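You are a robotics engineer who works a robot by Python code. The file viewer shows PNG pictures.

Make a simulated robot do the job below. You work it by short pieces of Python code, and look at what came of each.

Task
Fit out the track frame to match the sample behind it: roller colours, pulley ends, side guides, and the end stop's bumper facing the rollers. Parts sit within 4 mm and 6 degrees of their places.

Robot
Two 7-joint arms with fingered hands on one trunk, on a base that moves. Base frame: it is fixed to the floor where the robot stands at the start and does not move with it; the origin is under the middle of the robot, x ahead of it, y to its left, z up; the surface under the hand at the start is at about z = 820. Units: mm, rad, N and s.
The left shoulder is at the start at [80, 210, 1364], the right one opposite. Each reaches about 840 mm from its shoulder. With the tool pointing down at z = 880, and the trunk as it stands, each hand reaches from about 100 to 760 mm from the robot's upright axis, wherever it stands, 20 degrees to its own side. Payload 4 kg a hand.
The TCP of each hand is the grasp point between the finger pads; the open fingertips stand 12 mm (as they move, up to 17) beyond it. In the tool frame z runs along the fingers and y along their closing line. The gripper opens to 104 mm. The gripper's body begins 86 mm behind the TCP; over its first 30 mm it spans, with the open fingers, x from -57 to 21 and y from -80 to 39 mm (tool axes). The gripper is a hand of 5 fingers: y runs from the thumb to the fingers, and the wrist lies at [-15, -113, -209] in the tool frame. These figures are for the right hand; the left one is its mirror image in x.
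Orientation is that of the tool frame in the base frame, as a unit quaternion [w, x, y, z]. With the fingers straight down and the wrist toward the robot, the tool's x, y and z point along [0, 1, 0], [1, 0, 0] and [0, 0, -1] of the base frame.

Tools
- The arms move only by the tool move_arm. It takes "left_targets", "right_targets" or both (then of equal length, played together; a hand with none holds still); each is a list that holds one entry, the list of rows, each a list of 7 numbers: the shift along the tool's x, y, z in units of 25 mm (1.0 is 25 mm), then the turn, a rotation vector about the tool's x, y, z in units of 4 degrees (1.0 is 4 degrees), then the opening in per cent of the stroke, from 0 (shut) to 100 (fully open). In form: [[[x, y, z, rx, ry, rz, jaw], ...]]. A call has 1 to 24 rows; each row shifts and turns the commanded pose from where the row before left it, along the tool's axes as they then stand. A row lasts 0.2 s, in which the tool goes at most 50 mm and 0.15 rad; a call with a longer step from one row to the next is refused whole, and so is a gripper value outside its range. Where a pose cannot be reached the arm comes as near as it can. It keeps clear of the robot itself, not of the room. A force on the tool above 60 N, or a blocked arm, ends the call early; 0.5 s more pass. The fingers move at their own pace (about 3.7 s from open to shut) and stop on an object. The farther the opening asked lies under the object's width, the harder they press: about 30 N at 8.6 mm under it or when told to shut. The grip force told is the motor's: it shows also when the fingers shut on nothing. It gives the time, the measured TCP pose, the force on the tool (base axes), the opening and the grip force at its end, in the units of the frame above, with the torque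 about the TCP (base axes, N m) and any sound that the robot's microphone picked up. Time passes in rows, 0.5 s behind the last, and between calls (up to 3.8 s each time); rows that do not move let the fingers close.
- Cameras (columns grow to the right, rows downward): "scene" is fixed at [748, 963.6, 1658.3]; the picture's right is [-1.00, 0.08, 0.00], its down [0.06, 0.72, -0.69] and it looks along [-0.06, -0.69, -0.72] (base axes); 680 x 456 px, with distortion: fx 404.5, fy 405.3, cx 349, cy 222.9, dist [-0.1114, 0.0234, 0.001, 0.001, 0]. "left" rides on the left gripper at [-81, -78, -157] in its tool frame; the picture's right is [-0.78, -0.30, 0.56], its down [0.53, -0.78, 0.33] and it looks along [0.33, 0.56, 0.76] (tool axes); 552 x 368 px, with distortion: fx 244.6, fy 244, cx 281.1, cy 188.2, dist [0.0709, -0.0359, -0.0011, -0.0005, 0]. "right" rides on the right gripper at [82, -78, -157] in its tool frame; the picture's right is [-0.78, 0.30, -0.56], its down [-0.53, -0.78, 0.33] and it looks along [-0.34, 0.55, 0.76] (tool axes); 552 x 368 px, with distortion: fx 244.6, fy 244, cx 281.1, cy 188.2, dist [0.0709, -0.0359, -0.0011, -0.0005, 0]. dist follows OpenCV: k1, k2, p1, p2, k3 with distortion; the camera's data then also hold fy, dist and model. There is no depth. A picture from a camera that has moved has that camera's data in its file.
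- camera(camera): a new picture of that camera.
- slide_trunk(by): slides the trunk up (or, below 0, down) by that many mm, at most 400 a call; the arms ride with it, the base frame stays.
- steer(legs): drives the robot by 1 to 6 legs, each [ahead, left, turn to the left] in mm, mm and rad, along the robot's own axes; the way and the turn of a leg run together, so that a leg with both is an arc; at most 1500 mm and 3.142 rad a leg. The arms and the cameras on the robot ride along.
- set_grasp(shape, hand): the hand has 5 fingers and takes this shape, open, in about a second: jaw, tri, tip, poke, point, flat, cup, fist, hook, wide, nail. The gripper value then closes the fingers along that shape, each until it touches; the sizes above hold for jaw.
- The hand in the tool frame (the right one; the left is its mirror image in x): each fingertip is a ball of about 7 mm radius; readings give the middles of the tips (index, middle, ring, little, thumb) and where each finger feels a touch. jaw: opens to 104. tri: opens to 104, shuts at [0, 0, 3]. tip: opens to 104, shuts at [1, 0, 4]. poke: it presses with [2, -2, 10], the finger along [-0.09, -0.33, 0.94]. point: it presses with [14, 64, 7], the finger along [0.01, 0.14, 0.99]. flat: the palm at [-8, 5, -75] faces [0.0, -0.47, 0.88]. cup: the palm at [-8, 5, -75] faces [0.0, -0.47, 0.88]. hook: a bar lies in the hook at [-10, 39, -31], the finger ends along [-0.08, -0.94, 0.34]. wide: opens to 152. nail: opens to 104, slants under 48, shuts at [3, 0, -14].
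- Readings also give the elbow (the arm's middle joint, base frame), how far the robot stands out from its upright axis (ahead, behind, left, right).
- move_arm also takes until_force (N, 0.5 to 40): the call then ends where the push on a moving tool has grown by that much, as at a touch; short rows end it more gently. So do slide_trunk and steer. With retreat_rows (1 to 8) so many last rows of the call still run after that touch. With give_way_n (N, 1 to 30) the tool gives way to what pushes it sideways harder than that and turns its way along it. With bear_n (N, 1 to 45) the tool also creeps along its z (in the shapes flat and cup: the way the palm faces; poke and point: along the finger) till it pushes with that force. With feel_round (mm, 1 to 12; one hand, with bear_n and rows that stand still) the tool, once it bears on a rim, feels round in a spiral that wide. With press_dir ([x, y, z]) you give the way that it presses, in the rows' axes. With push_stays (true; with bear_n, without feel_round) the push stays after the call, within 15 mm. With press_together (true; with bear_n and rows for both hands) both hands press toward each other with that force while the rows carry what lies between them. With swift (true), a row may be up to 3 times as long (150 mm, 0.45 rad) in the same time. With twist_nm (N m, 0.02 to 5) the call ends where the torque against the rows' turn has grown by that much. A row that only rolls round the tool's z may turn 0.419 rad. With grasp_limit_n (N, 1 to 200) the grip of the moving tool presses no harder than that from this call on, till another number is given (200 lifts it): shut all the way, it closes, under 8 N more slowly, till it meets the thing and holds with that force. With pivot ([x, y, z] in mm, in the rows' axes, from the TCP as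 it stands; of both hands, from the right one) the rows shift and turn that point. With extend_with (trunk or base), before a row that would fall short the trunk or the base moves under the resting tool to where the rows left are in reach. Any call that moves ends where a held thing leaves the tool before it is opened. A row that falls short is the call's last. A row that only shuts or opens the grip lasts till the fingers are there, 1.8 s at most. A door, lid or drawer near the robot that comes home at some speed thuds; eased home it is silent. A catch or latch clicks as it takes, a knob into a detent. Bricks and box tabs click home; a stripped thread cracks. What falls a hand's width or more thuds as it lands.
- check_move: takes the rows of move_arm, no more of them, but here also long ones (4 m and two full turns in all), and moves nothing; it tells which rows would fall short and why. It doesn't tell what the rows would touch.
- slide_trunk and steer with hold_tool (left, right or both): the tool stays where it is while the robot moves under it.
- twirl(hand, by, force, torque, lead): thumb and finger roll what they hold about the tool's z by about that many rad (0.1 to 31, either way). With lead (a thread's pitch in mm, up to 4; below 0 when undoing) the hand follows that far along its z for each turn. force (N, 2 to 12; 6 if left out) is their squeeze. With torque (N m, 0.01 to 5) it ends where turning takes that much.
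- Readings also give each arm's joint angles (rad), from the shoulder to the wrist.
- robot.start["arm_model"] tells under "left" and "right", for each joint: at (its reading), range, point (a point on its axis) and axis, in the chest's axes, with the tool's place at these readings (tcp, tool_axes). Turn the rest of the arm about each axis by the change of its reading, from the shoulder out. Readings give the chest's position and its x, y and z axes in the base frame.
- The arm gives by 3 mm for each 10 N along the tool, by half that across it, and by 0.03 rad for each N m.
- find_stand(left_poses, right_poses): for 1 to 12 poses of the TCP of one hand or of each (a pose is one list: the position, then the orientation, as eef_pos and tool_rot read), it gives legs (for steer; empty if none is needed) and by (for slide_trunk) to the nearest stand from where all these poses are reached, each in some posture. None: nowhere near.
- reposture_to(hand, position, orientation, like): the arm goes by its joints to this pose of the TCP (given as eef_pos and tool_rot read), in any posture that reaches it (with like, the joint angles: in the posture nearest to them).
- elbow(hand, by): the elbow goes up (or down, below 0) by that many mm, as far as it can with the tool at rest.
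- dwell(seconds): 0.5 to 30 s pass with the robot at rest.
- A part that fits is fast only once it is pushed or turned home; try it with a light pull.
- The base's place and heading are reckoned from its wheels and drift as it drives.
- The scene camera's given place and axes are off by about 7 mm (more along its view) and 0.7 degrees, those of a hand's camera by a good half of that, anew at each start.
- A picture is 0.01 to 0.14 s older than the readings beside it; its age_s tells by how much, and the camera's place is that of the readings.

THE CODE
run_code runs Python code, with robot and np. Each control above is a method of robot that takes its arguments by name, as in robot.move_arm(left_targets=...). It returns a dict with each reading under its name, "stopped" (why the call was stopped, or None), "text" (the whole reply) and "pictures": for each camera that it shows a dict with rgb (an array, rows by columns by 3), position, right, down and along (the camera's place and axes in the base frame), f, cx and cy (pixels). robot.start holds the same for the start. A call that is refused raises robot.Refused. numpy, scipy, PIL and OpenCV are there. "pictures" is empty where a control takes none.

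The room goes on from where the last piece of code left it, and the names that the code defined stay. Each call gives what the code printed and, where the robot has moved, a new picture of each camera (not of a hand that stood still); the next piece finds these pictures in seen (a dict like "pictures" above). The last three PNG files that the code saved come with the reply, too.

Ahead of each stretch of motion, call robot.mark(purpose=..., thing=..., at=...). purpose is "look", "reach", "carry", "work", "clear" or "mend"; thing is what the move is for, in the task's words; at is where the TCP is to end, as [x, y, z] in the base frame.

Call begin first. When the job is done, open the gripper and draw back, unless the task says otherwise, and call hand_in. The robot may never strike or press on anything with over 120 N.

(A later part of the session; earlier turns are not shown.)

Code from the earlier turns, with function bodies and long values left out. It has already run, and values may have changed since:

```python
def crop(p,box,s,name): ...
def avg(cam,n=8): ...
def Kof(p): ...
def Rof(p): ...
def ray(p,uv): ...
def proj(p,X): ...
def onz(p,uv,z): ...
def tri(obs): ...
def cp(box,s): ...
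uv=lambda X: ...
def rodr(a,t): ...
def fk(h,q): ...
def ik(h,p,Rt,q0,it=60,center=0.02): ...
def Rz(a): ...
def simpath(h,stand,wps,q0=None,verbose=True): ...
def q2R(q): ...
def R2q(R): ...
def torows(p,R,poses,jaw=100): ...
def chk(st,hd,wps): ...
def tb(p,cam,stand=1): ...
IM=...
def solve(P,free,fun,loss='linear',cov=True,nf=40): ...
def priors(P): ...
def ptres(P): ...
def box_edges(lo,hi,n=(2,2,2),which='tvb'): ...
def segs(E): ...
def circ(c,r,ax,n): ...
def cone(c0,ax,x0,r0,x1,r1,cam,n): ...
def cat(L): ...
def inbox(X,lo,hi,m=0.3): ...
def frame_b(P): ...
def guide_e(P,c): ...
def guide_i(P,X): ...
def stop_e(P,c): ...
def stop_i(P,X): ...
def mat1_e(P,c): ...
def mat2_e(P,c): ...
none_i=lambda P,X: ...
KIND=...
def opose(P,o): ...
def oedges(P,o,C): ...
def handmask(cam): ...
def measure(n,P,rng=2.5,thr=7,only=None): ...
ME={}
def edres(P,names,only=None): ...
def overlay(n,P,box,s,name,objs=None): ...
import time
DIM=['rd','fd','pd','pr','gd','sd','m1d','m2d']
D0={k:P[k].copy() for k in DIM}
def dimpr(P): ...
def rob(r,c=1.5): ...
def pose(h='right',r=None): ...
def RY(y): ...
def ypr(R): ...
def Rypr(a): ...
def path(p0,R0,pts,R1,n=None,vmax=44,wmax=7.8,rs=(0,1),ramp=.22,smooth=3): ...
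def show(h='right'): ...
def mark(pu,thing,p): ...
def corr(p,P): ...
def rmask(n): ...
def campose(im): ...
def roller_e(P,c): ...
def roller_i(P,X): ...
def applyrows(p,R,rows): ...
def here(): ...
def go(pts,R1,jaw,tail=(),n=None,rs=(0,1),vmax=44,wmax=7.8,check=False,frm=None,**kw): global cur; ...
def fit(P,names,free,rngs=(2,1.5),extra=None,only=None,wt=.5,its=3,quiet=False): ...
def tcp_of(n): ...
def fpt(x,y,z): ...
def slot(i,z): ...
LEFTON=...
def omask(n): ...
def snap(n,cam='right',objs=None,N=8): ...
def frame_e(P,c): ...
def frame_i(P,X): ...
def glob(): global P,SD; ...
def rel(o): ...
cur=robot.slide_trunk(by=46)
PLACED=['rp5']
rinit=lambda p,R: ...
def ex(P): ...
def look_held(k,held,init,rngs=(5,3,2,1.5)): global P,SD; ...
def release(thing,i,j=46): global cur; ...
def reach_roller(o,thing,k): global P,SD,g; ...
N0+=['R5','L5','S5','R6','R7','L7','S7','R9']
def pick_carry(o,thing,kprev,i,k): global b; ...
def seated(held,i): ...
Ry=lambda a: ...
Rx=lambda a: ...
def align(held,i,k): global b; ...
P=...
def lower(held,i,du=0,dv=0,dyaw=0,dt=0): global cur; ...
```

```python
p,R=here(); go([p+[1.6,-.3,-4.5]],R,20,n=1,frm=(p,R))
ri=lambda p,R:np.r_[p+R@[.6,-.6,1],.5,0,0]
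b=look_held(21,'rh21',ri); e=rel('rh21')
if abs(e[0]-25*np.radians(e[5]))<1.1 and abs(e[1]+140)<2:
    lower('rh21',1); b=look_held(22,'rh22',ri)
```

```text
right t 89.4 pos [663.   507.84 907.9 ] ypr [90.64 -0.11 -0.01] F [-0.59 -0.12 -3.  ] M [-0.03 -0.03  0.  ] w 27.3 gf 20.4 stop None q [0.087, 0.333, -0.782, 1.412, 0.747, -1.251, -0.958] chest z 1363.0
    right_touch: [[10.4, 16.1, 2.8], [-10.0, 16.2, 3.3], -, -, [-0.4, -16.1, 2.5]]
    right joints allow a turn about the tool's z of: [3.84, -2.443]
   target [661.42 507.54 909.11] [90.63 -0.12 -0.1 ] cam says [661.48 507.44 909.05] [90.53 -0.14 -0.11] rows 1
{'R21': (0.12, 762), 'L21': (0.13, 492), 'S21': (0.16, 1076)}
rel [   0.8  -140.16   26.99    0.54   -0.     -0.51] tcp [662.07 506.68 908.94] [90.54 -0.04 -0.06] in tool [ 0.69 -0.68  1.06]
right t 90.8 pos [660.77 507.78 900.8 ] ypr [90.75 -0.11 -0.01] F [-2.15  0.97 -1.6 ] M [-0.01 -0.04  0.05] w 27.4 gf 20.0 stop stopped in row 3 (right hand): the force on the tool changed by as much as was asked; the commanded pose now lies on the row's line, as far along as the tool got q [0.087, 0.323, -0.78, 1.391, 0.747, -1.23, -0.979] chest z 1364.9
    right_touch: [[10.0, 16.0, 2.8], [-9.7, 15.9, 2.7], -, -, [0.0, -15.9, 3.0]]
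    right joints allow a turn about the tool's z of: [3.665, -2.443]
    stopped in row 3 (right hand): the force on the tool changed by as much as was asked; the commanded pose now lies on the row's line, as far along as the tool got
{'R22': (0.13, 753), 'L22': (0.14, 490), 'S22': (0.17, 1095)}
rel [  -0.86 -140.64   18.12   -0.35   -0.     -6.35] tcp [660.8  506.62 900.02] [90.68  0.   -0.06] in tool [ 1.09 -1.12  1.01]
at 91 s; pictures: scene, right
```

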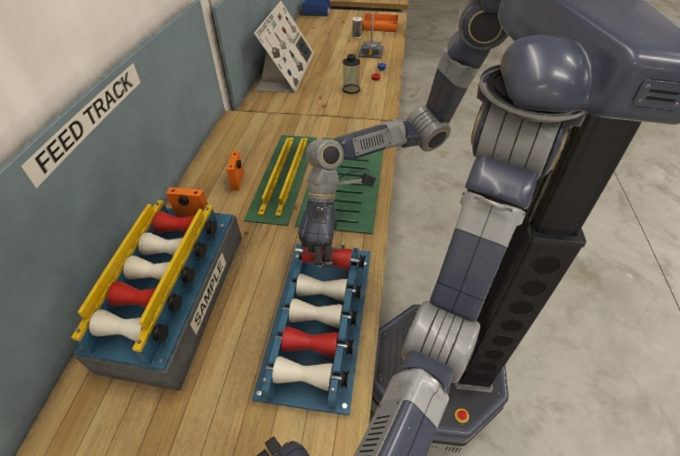

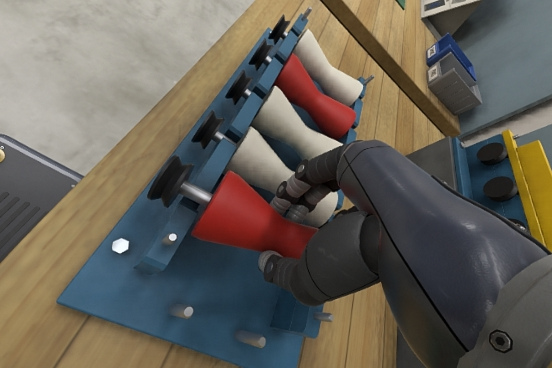

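```python
p,R=here(); mark('mend','red roller',slot(1,-14))
go([p+[-1.7,.3,6.5]],Ry(5.3)@R,20,n=2,frm=(p,R))
b=look_held(23,'rh23',ri)
```

```text
right t 91.7 pos [661.7  506.75 909.  ] ypr [90.62  0.05  4.74] F [ 0.68  0.66 -2.2 ] M [-0.03 -0.02 -0.01] w 27.1 gf 20.0 stop None q [0.066, 0.382, -0.759, 1.344, 0.827, -1.292, -0.948] chest z 1364.9
    right_touch: [[10.1, 15.4, 3.3], [-10.5, 16.6, 3.6], -, -, [0.2, -15.6, 3.5]]
    right joints allow a turn about the tool's z of: [3.84, -2.094]
   target [659.14 507.42 906.75] [90.8  -0.14  5.24] cam says [660.18 506.89 907.49] [90.75 -0.05  4.77] rows 2
{'R23': (0.16, 818), 'L23': (0.14, 495), 'S23': (0.17, 1069)}
rel [  -0.   -140.81   26.12    0.56   -0.      1.52] tcp [661.41 506.04 907.85] [90.66  0.07  4.77] in tool [ 0.76 -0.71  0.9 ]
at 92 s; pictures: scene, right
```

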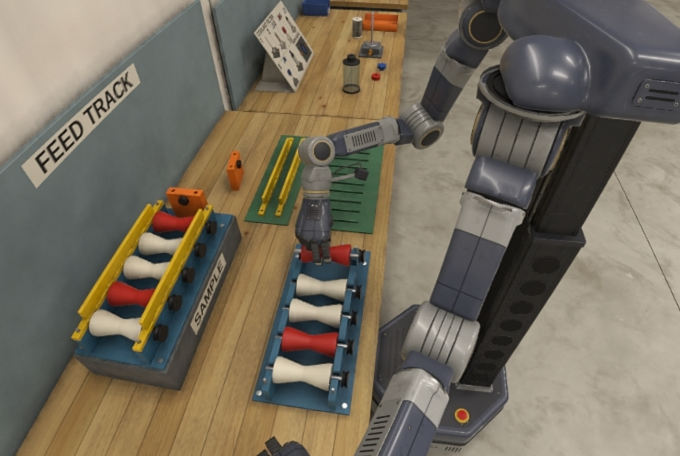

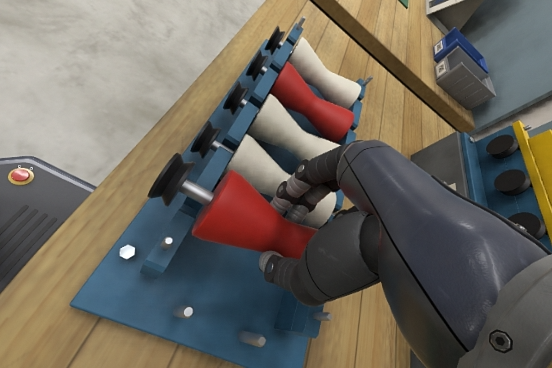

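```python
lower('rh23',1,dt=-.6); b=look_held(24,'rh24',ri)
```

```text
right t 94.5 pos [661.1  508.15 869.  ] ypr [90.74 -0.15  4.48] F [ 0.25  0.26 -1.  ] M [-0.03 -0.04  0.01] w 27.1 gf 19.7 stop stopped in row 7 (right hand): the force on the tool changed by as much as was asked; the commanded pose now lies on the row's line, as far along as the tool got q [0.047, 0.361, -0.759, 1.23, 0.836, -1.189, -1.03] chest z 1364.8
    right_touch: [[10.2, 15.8, 2.7], [-10.2, 16.5, 3.0], -, -, [0.1, -16.6, 2.2]]
    right joints allow a turn about the tool's z of: [3.491, -1.571]
    stopped in row 7 (right hand): the force on the tool changed by as much as was asked; the commanded pose now lies on the row's line, as far along as the tool got
{'R24': (0.14, 778), 'L24': (0.14, 485), 'S24': (0.16, 1082)}
rel [  -0.53 -140.35  -13.51    0.26    0.     -0.1 ] tcp [660.83 506.76 868.02] [90.65 -0.08  4.5 ] in tool [ 0.74 -0.96  0.7 ]
at 95 s; pictures: scene, right
```

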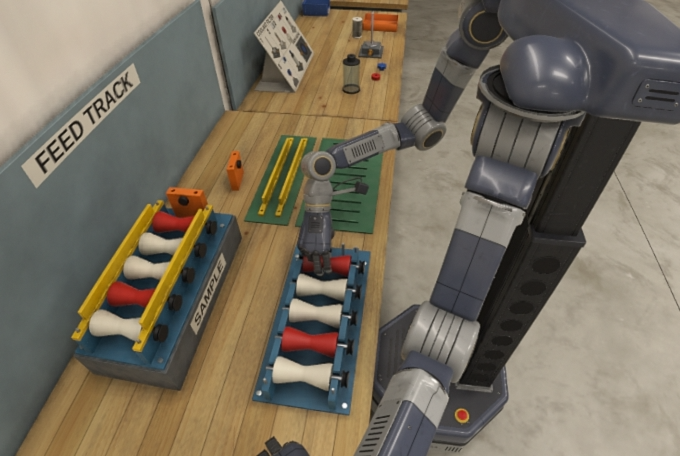

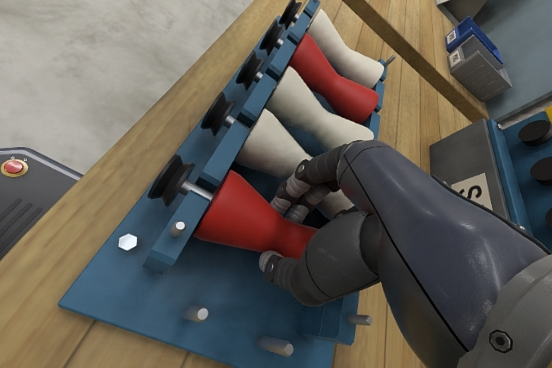

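```python
release('red roller',1)
g=np.r_[P['g1'][:2],856.5]; mark('reach','side guide',g); p,R=here()
if go([p+[0,0,80],g+[0,0,85],g+[0,0,40]],RY(.54),lambda n:[46]*3+[28]*(n-3),rs=(.1,.9),check=True):
    snap('R25',objs=LEFTON+PLACED); P,SD=fit(P,['R25'],['e_R25'],rngs=(5,2.5,1.5)); b=tcp_of('R25'); print(b[0],ypr(b[1]),P['e_R25'],cur['right_fingertips'])
    overlay('R25',P,(0,0,380,368),3,'a.png')
```

```text
right t 96.0 pos [660.42 506.99 868.5 ] ypr [90.74 -0.17  4.6 ] F [-0.01 -0.41  0.  ] M [-0.02 -0.01 -0.02] w 48.4 gf 0.1 stop None q [0.047, 0.36, -0.759, 1.23, 0.834, -1.19, -1.03] chest z 1364.9
    left_mean force: [0.15, 0.02, 0.1]
    right_mean force: [-0.03, 0.39, -0.07]
    right joints allow a turn about the tool's z of: [3.491, -1.571]
right t 99.8 pos [838.45 143.66 895.7 ] ypr [0.72 0.14 0.18] F [ 0.44 -0.62 -0.3 ] M [-0.02 -0.   -0.02] w 28.0 gf 0.0 stop None q [0.499, 0.318, -0.316, 1.312, 0.246, -0.984, -0.243] chest z 1364.5
    right joints allow a turn about the tool's z of: [2.269, -1.745]
   target [838.51 143.42 896.5 ] [0.54 0.   0.  ] cam says [838.02 143.13 896.14] [0.69 0.19 0.22] rows 16
{'R25': (0.11, 470)}
[838.08 143.72 895.69] [0.77 0.22 0.26] [ 0.06  0.4  -0.35  0.03  0.04  0.07] [[9.4, 22.4, 4.2], [-9.1, 22.3, 4.2], [-24.9, -7.6, -54.9], [-36.2, -8.4, -62.2], [0.5, -23.5, 2.9]]
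at 100 s; pictures: scene, right, a.png
```

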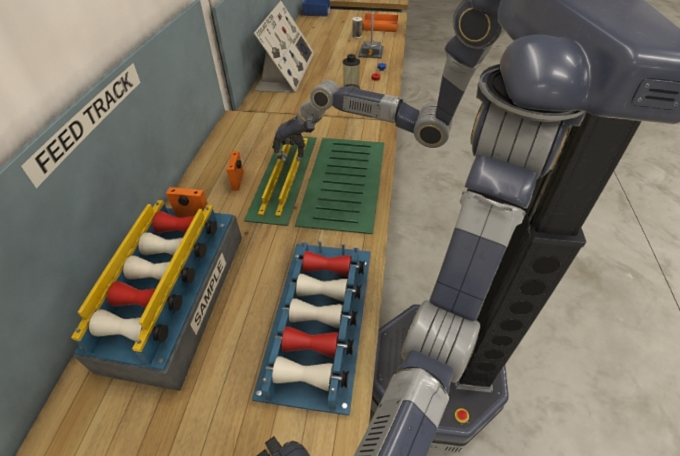

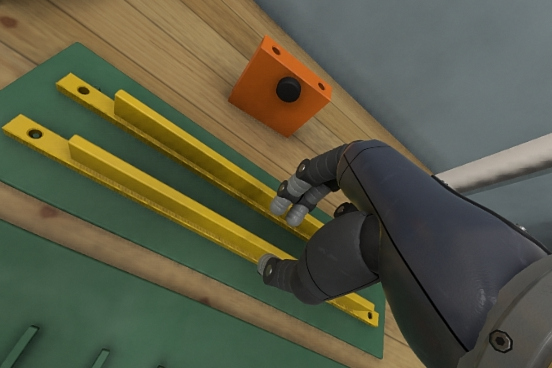

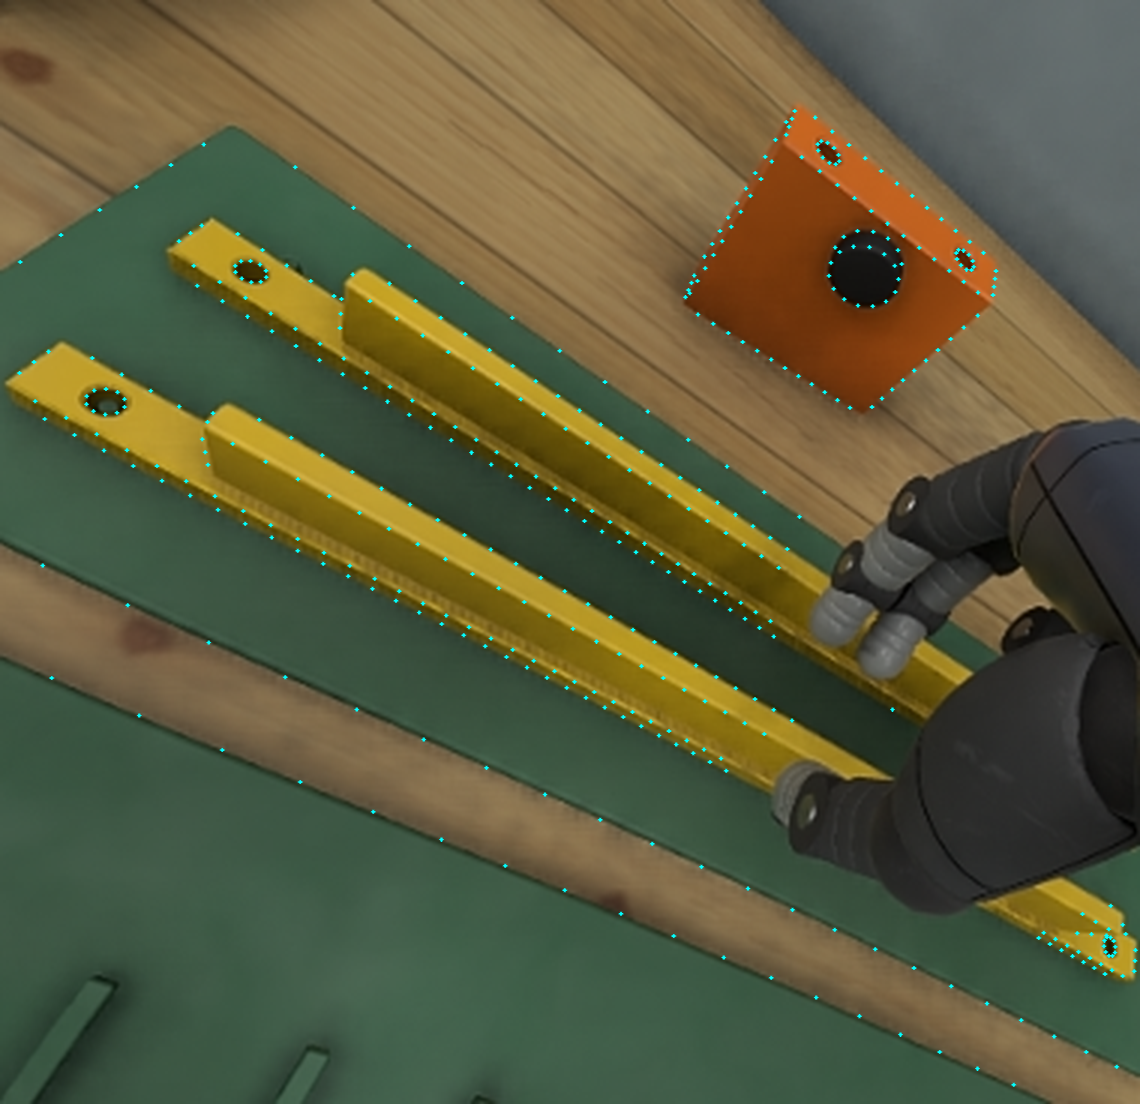

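```python
print(ME['R25']['g1']['vis'])
overlay('R25',P,(0,60,140,190),8,'a.png')
overlay('R21',P,(130,215,340,360),6,'b.png')
crop(IM['R25'],(0,100,80,170),14,'c.png')
```

```text
[  0   1   2   3   4   5   6   7   8   9  10  11  12  13  36  37  38  39  40  41  42  43  44  45  46  47  48  49  50  51  52  53  54  55  56  57  58  59  60
  61  62  63  64  65  66 121 122 123 124 125 132 133 134 135 136 137 138 161 162 163 164 165 166 167 168 169 170 171 172 173 174 175 176 177 178 179 180 181
 182 183 184 185 186 187 188 189 190 191 252 253 254 255 256 276 277 278 279 280 281 282 283 284 285 286 287 288 289 290 291 292 293 294 295 296 297 298 319
 320 321 322 323 324 325 326 327 328 329 330 331 332 333 334 335 336 337 338 339 340 341 342 343 344 345 346 347 354 355 356 357 358 359 360 361 362 363 364
 365 366 367 368 369 370 371 372 373]
at 100 s; pictures: a.png, b.png, c.png
```

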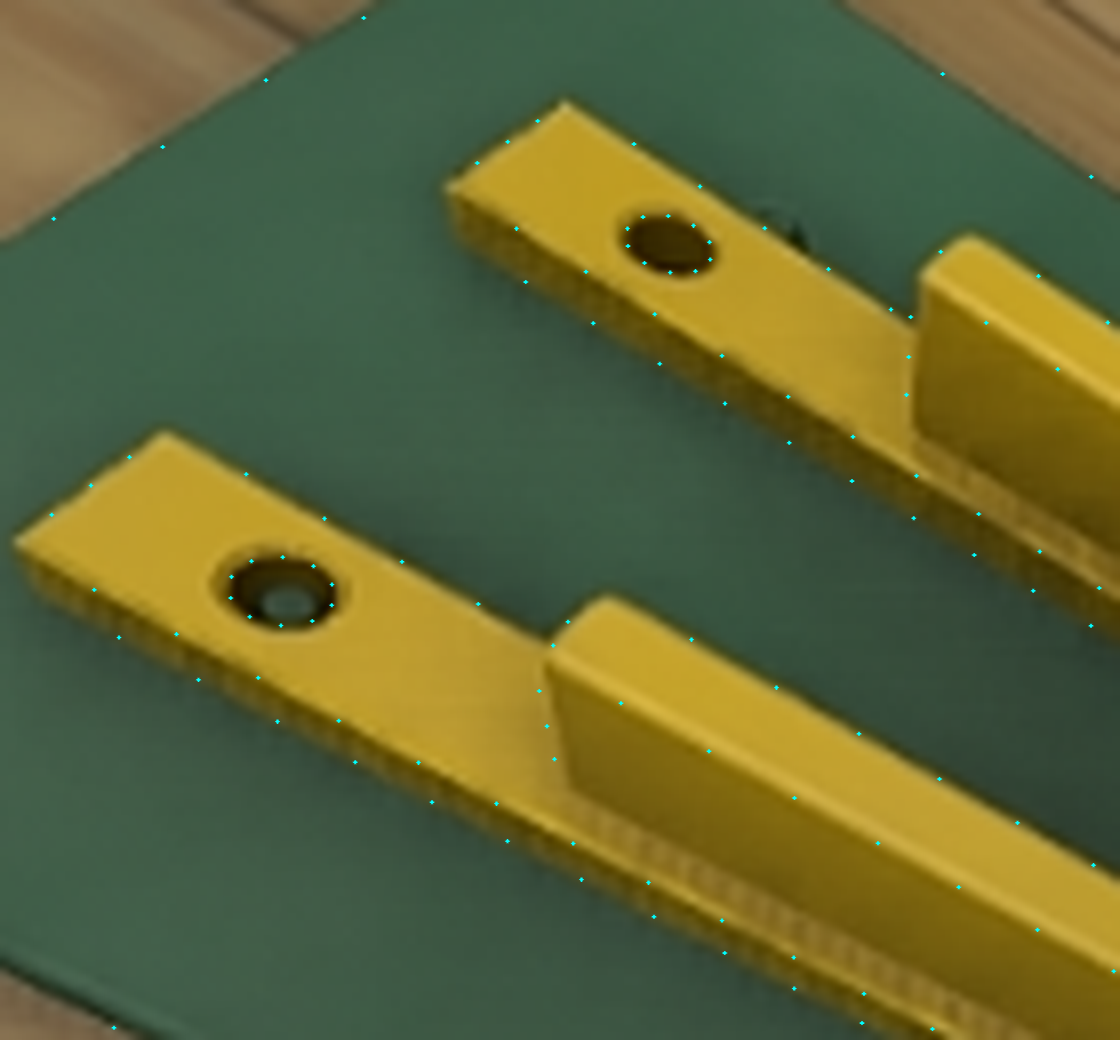

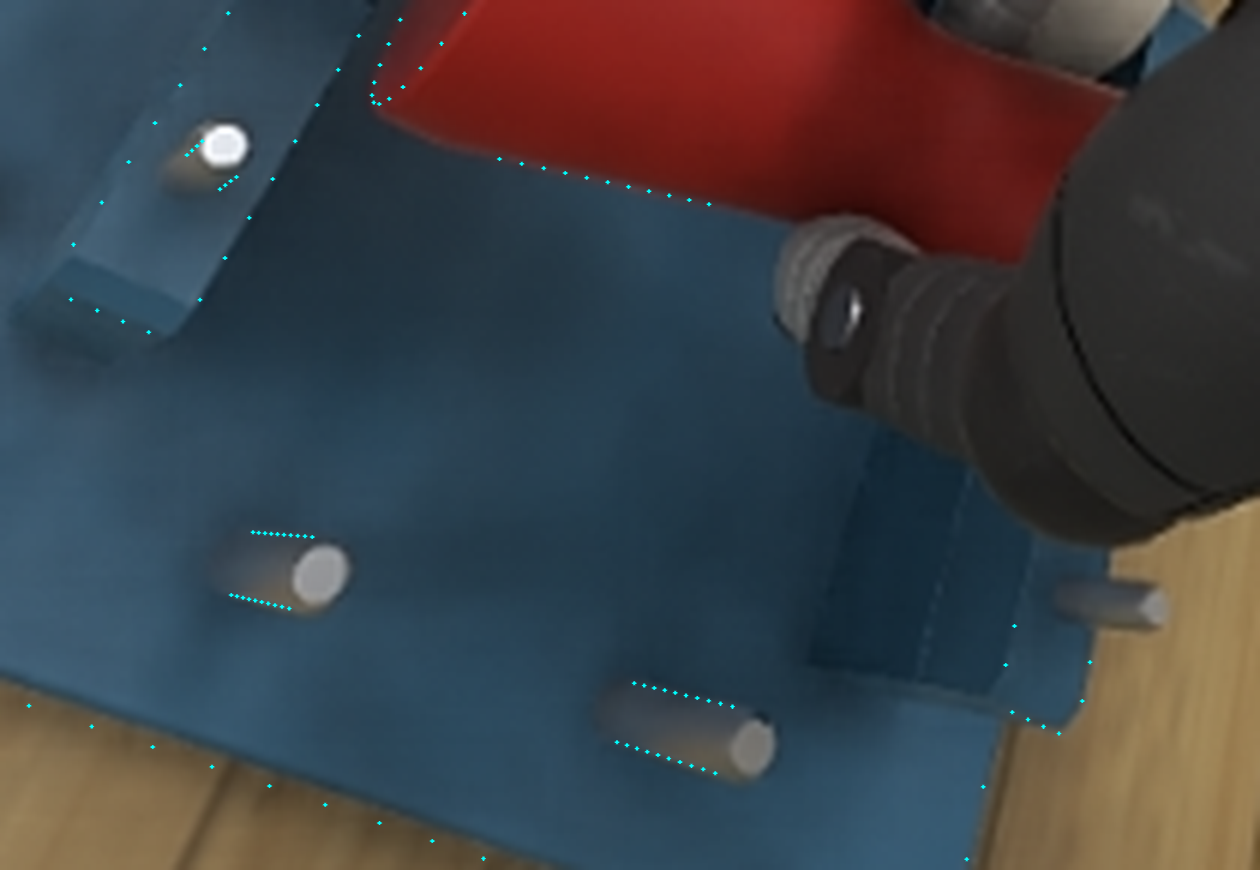

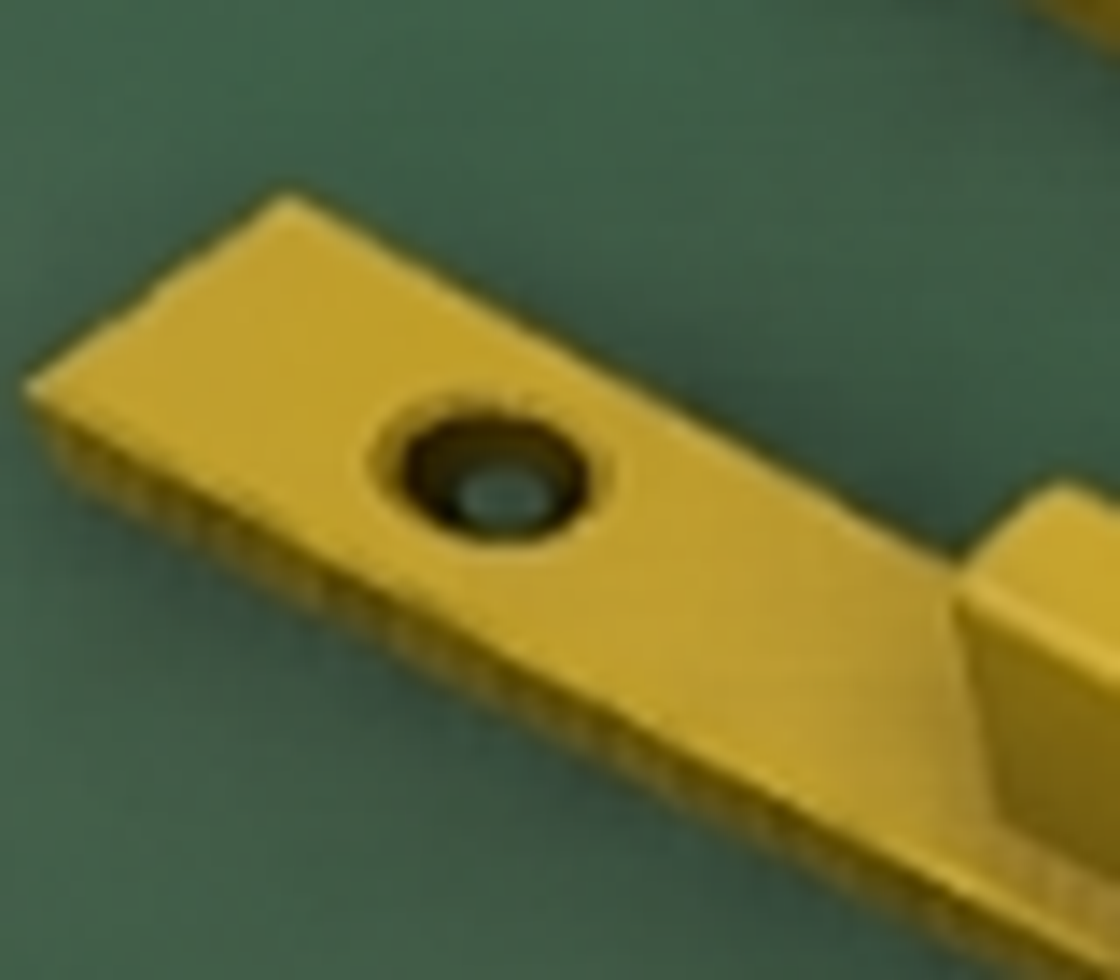

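```python
def frame_e(P,c):
    g,w,pit,sw,L,pv,ph,sv,su,sh,h=P['fd']; pu,p0,p1,pt=P['pd']; r1_,r2_,ch,t1,t2=P['pr']; S=[]
    for s in(-1,1):
        ys=[-L+ch]+[i*pit+d*(sw/2+ch) for i in range(-2,3) for d in(-1,1)]+[L-ch]; x0,x1=s*g-w/2,s*g+w/2
        for i in range(6): S+=[((x,ys[2*i],0),(x,ys[2*i+1],0),8) for x in(x0,x1)]
        S+=[((x0,y,-ch),(x1,y,-ch),4) for y in(-L,L)]
        S+=[((x0,i*pit+d*sw/2,-ch),(x1,i*pit+d*sw/2,-ch),4) for i in range(-2,3) for d in(-1,1)]
    E=[segs(S),box_edges((-pu,p0,-h-pt),(pu,p1,-h),(20,36,1),'tb')]
    for s in(-1,1):
        E+=[cone((s*su,sv,0),2,-h+8,r2_,sh-2,r2_,c,8),circ((s*su,sv,sh),t2,2,12)]
        for t in(-1,1): E+=[cone((s*g,t*pv,0),2,2,r1_,ph-1,r1_,c,4),circ((s*g,t*pv,ph),t1,2,10)]
    return cat(E)
def frame_i(P,X):
    g,w,pit,sw,L,pv,ph,sv,su,sh,h=P['fd']; pu,p0,p1,pt=P['pd']; ch=P['pr'][2]
    x,y,z=X[...,0],X[...,1],X[...,2]
    sl=(abs(y)<2.3*pit)&(abs((y+pit/2)%pit-pit/2)<sw/2+.1+np.clip(z+ch,0,None))&(z>-18)
    return ((abs(abs(x)-g)<w/2-.1)&(abs(y)<L-.1-np.clip(z+ch,0,None))&(z<-.1)&(z>-h-1)&~sl)|inbox(X,(-pu,p0,-h-pt),(pu,p1,-h),.05)|((np.hypot(abs(x)-g,abs(y)-pv)<P['pr'][0]-.2)&(z>-1)&(z<ph-1))
KIND['f']=(frame_e,frame_i)
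def guide_e(P,c):
    w,L,t,fw,fl,fh,hv,hr=P['gd']
    return cat([box_edges((-w,-L,-t),(w,L,0),(6,70,1),'tb'),box_edges((-fw,-fl,0),(fw,fl,fh),(3,54,5),'tv'),circ((0,hv,-.4),hr,2,14),circ((0,-hv,-.4),hr,2,14)])
def guide_i(P,X):
    w,L,t,fw,fl,fh,hv,hr=P['gd']; return (inbox(X,(-w,-L,-t),(w,L,0),.1)&(np.hypot(X[...,0],abs(X[...,1])-hv)>hr+1))|inbox(X,(-fw,-fl,-1),(fw,fl,fh),.1)
KIND['g']=(guide_e,guide_i)
P['pr']=np.array([3,4,2.5,2.3,3.2]); P['pd']=np.array([100,-224.5,195,4.]); P['fd'][[5,7]]=[175,-205.]
for k in DIM: D0[k]=P[k].copy()
N0+=['R10','R16','R17','R19','R20','R21','L21','S21','R24','R25']
t0=time.time(); glob(); print(time.time()-t0)
overlay('R21',P,(40,215,340,368),4,'b.png'); overlay('R5',P,(140,100,300,240),7,'a.png')
```

```text
{'S0': (0.17, 2337), 'R0': (0.12, 1708), 'L0': (0.2, 1196), 'R1': (0.13, 881), 'L1': (0.15, 469), 'R2': (0.09, 989), 'L2': (0.09, 248), 'R3': (0.09, 657), 'R4': (0.1, 201), 'L4': (0.12, 282), 'S4': (0.17, 450), 'R5': (0.09, 174), 'L5': (0.12, 239), 'S5': (0.16, 407), 'R6': (0.08, 612), 'R7': (0.11, 302), 'L7': (0.13, 406), 'S7': (0.15, 581), 'R9': (0.15, 702), 'R10': (0.08, 409), 'R16': (0.09, 599), 'R17': (0.09, 602), 'R19': (0.13, 780), 'R20': (0.11, 817), 'R21': (0.1, 831), 'L21': (0.14, 542), 'S21': (0.17, 1191), 'R24': (0.14, 843), 'R25': (0.09, 545)}
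c_scene [-0.36  2.48  3.92 -0.68 -0.35 -0.48]
c_right [ 0.44 -1.84  1.97 -0.28  0.02  0.26]
c_left [-1.26  1.02  0.86 -0.2   0.21 -0.1 ]
drift [-8.4   0.56  0.23]
f [659.32 646.32   0.49]
m [673.45 142.12   0.52]
n [868.76 143.46   0.5 ]
g1 [838.35 143.71   0.5 ]
g2 [888.04 147.11   0.48]
s [1007.65  191.04   99.38]
r1 [672.11 301.16   0.64]
r2 [672.86 222.88 180.58]
r3 [673.58 141.51 180.61]
r4 [674.3   61.7    0.59]
r5 [675.   -16.54   0.68]
Zf 880.79
Zr 854.5
Zg 837.28
Zs 905.76
Zm 826.29
Zn 824.91
rd [56.42 25.   14.62  2.09  4.   78.   77.91 90.88 16.49 12.36]
fd [  65.28   14.04   70.06   10.9   190.38  174.69   17.28 -205.53   30.09   -8.49   56.39]
pd [ 100.68 -225.01  195.63    0.11]
pr [2.86 3.98 2.03 1.91 2.86]
gd [  7.56 189.78   8.3    3.84 149.46  25.96 175.03   3.42]
sd [44.86 11.13 83.01 30.    4.3  16.51 12.47  8.58]
m1d [110.04 215.04]
m2d [ 65.63 216.21]
e_R0 [-0.13  0.19 -0.06 -0.06  0.06 -0.02]
e_L0 [ 0.03 -0.21  0.07 -0.05 -0.03 -0.01]
e_R1 [ 0.17  0.05 -0.08  0.    0.08  0.02]
e_L1 [ 0.8  -0.99 -0.56  0.02  0.07  0.02]
e_R2 [-1.02  0.56  0.2   0.11  0.08 -0.03]
e_L2 [ 0.21  0.45  0.17  0.03 -0.03  0.07]
e_R3 [-0.21 -0.47  0.82  0.    0.04  0.02]
e_R4 [-0.97  0.19 -1.32 -0.03  0.06 -0.01]
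e_L4 [0.63 0.44 0.23 0.04 0.03 0.04]
e_R5 [-0.54  0.21 -0.29  0.05  0.04  0.03]
e_L5 [-0.03 -0.14  0.27 -0.03  0.01 -0.03]
e_R6 [-0.08 -0.64  0.3  -0.05  0.21 -0.06]
e_R7 [ 0.97  0.21  0.55  0.09 -0.05 -0.02]
e_L7 [-0.17  0.49  0.02  0.03 -0.01 -0.04]
e_R9 [ 0.59  2.19 -0.14  0.12  0.1   0.03]
e_R10 [-0.46 -0.32 -0.16  0.03  0.06 -0.09]
e_R16 [ 0.19 -0.55 -0.61  0.06  0.03  0.03]
e_R17 [-0.93 -0.1  -0.79  0.11  0.09 -0.06]
e_R19 [ 0.19 -0.63  0.14 -0.02  0.06 -0.1 ]
e_R20 [-0.15 -0.27  0.87 -0.04  0.07  0.03]
e_R21 [ 0.85 -0.25  0.77 -0.06 -0.01  0.07]
e_L21 [-0.19  0.38 -0.18 -0.05  0.01 -0.03]
e_R24 [-0.25 -1.43  0.43 -0.07 -0.06  0.01]
e_R25 [ 0.48  0.61 -0.54  0.01  0.05  0.06]
rh10 [657.13 643.77 914.31   0.75   0.    -0.68]
rh16 [659.81 573.3  916.49   1.83   0.    -1.08]
rh17 [658.35 574.88 907.21  -1.06  -0.     0.02]
rh20 [658.67 507.04 911.97   0.87   0.    -0.25]
rh21 [661.34 506.16 907.96   1.    -0.    -0.49]
rh24 [660.01 505.61 867.79   0.75  -0.    -0.15]
rh3 [672.76 223.16 854.4  181.05   0.     0.31]
rh4 [659.78 783.98 911.02   0.07  -0.    -1.23]
rh5 [658.6  787.01 866.57   0.46  -0.    -0.1 ]
rh7 [660.7  716.   912.43  -0.09  -0.    -1.18]
rp1 [660.5  506.32 866.79   0.49   0.     0.  ]
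rp2 [658.84 576.6  867.06   0.47   0.     0.  ]
rp3 [659.17 646.02 866.96   0.33  -0.     0.  ]
rp4 [657.82 716.42 866.99   0.73  -0.    -0.01]
rp5 [658.54 785.92 866.7    0.36   0.    -0.04]
38.57335114479065
at 100 s; pictures: b.png, a.png
```

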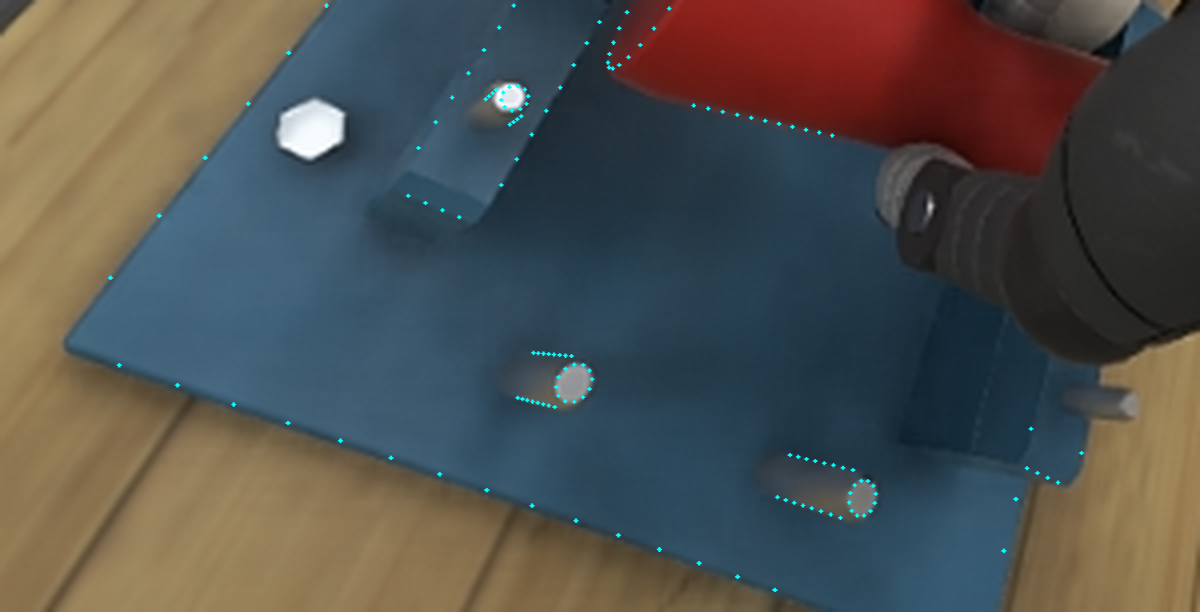

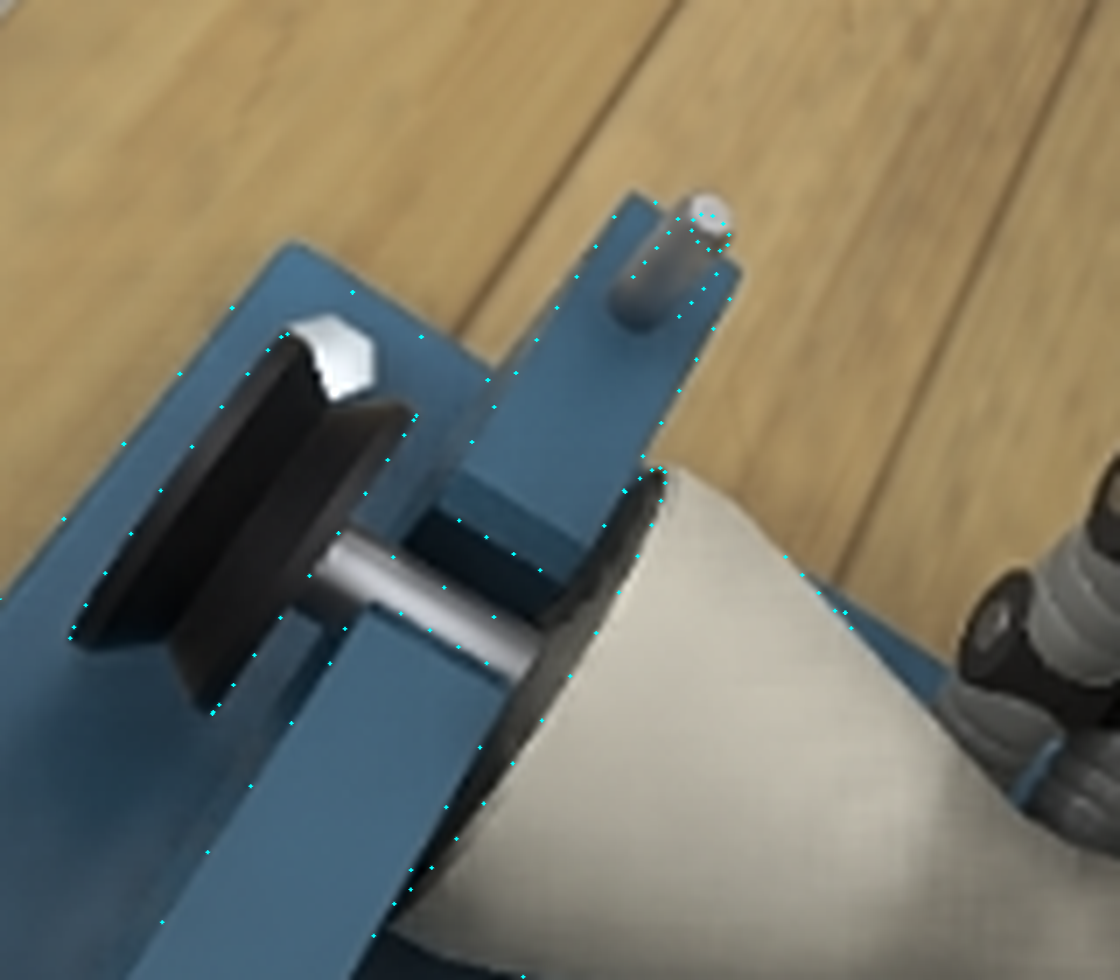

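```python
def frame_e(P,c):
    g,w,pit,sw,L,pv,ph,sv,su,sh,h=P['fd']; pu,p0,p1,pt=P['pd']; r1_,r2_,ch,t1,t2=P['pr']; S=[]
    for s in(-1,1):
        ys=[-L+ch]+[i*pit+d*(sw/2+ch) for i in range(-2,3) for d in(-1,1)]+[L-ch]; x0,x1=s*g-w/2,s*g+w/2
        for i in range(6): S+=[((x,ys[2*i],0),(x,ys[2*i+1],0),8) for x in(x0,x1)]
        S+=[((x0,i*pit+d*sw/2,-ch),(x1,i*pit+d*sw/2,-ch),4) for i in range(-2,3) for d in(-1,1)]
    zz=lambda out:-h-pt*out
    S+=[((-pu,p0,zz(c[0]<-100)),(-pu,p1,zz(c[0]<-100)),36),((pu,p0,zz(c[0]>100)),(pu,p1,zz(c[0]>100)),36),((-pu,p0,zz(c[1]<-225)),(pu,p0,zz(c[1]<-225)),20),((-pu,p1,zz(c[1]>195)),(pu,p1,zz(c[1]>195)),20)]
    E=[segs(S)]
    for s in(-1,1):
        E+=[cone((s*su,sv,0),2,-h+8,r2_,sh-2,r2_,c,8),circ((s*su,sv,sh),t2,2,12)]
        for t in(-1,1): E+=[cone((s*g,t*pv,0),2,2,r1_,ph-1,r1_,c,4),circ((s*g,t*pv,ph),t1,2,10)]
    return cat(E)
KIND['f']=(frame_e,frame_i)
P['pr']=np.array([3,4,2.5,2.2,3.]); P['pd']=np.array([100.3,-225,195,3.]); P['fd'][[4,5,6,10]]=[191,175,20,55]
for k in DIM: D0[k]=P[k].copy()
import io,contextlib
with contextlib.redirect_stdout(io.StringIO()): glob()
for k in['f','Zf','g1','g2','Zg','s','Zs','c_right']+DIM: print(k,P[k])
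overlay('R5',P,(140,100,300,240),6,'a.png')
g=np.r_[P['g1'][:2],856.3]
go([g],RY(.5),24,tail=(0,0),n=4,frm=tcp_of('R25'),grasp_limit_n=30); print(cur['right_fingertips'])
```

```text
f [659.26 646.56   0.5 ]
Zf 881.291380997703
g1 [838.58 143.64   0.51]
g2 [888.31 147.05   0.48]
Zg 837.406228022556
s [1007.97  191.02   99.38]
Zs 906.0004411361808
c_right [ 0.51 -1.99  1.92 -0.27  0.04  0.26]
rd [56.44 24.99 14.63  2.09  4.   78.   77.92 90.88 16.51 12.39]
fd [  65.23   14.03   70.04   10.89  191.    175.07   18.69 -205.42   30.06   -8.93   53.01]
pd [ 100.19 -224.54  195.02    4.85]
pr [2.76 3.98 2.28 2.08 2.85]
gd [  7.56 189.89   8.3    3.84 149.54  25.95 175.14   3.43]
sd [44.89 11.14 83.01 30.02  4.3  16.46 12.44  8.72]
m1d [110.07 215.2 ]
m2d [ 65.69 216.33]
right t 102.8 pos [838.27 142.6  855.9 ] ypr [ 0.39  0.11 -0.23] F [-0.58 -0.63  0.3 ] M [-0.04  0.    0.  ] w 1.9 gf 30.0 stop None q [0.524, 0.311, -0.363, 1.19, 0.264, -0.845, -0.251] chest z 1364.2
    left_mean force: [-0.06, 0.12, 0.1]
    right_mean force: [0.35, 0.33, -0.07]
    right_touch: [[7.9, 2.5, 3.6], [-9.2, 3.4, 3.5], -, -, [1.1, -5.1, 2.3]]
    right joints allow a turn about the tool's z of: [2.094, -1.396]
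   target [838.58 143.64 856.3 ] [0.5 0.  0. ] cam says [838.81 142.08 857.3 ] [ 0.2   0.07 -0.21] rows 6
[[9.5, 6.9, 4.1], [-7.7, 7.7, 3.0], [-23.6, -6.6, -61.1], [-36.4, -8.0, -66.7], [-0.2, -9.9, 2.2]]
at 103 s; pictures: scene, right, a.png
```

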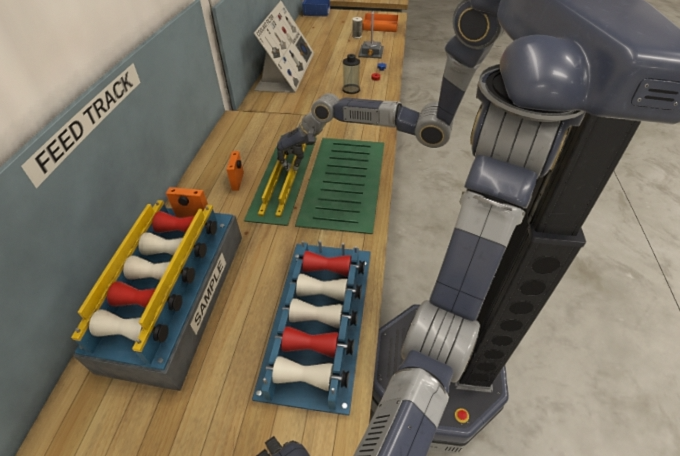

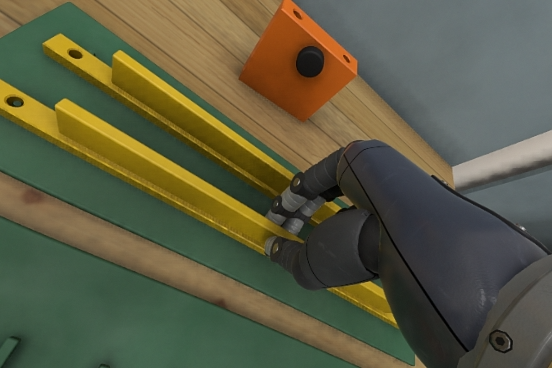

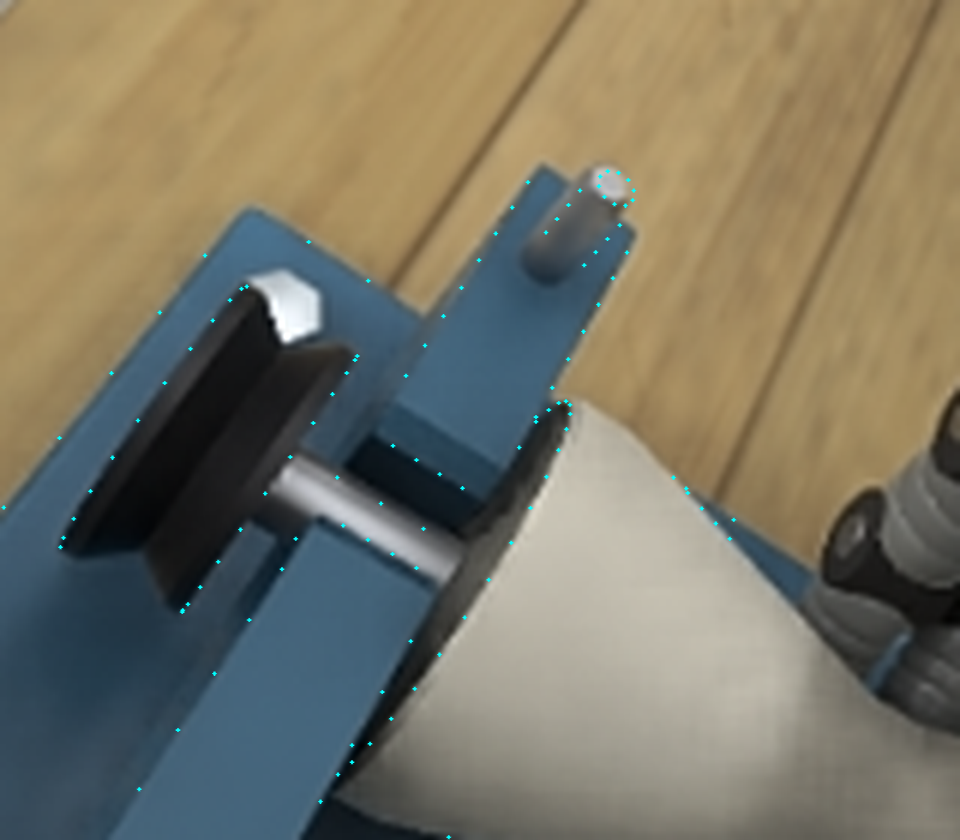

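```python
LEFTON.remove('g1')
s=fpt(66.5,-1,74); mark('carry','side guide',fpt(66,0,27)); p,R=here()
ginit=lambda p,R:np.r_[p+R@[1,-1,19],ypr(R)[0],0,0]
if go([p+[0,0,120],s+[0,-60,25],s],RY(.5),0,check=True,vmax=38):
    objs=['f','gh26']+PLACED
    for n,c in zip(['R26','L26','S26'],('right','left','scene')): snap(n,c,objs=objs)
    P['gh26']=ginit(*here())
    overlay('R26',P,(0,0,420,368),3,'a.png'); overlay('S26',P,(230,190,400,420),5,'b.png'); overlay('L26',P,(230,0,470,160),5,'c.png')
```

```text
right t 107.0 pos [725.64 648.44 953.7 ] ypr [ 0.55 -0.07 -0.09] F [-0.36  0.23 -1.4 ] M [ 0.01 -0.02  0.02] w 1.6 gf 29.9 stop None q [-0.721, 0.771, -0.663, 0.946, -0.176, -1.393, 1.286] chest z 1365.1
    right_touch: [[10.7, 2.8, 4.0], [-7.8, 2.6, 3.6], -, -, [1.3, -5.3, 2.6]]
    right joints allow a turn about the tool's z of: [0.698, -2.269]
   target [725.77 646.14 955.29] [0.5 0.  0. ] cam says [725.64 647.48 954.44] [ 0.61 -0.17 -0.08] rows 19
at 107 s; pictures: scene, right, a.png, b.png, c.png
```

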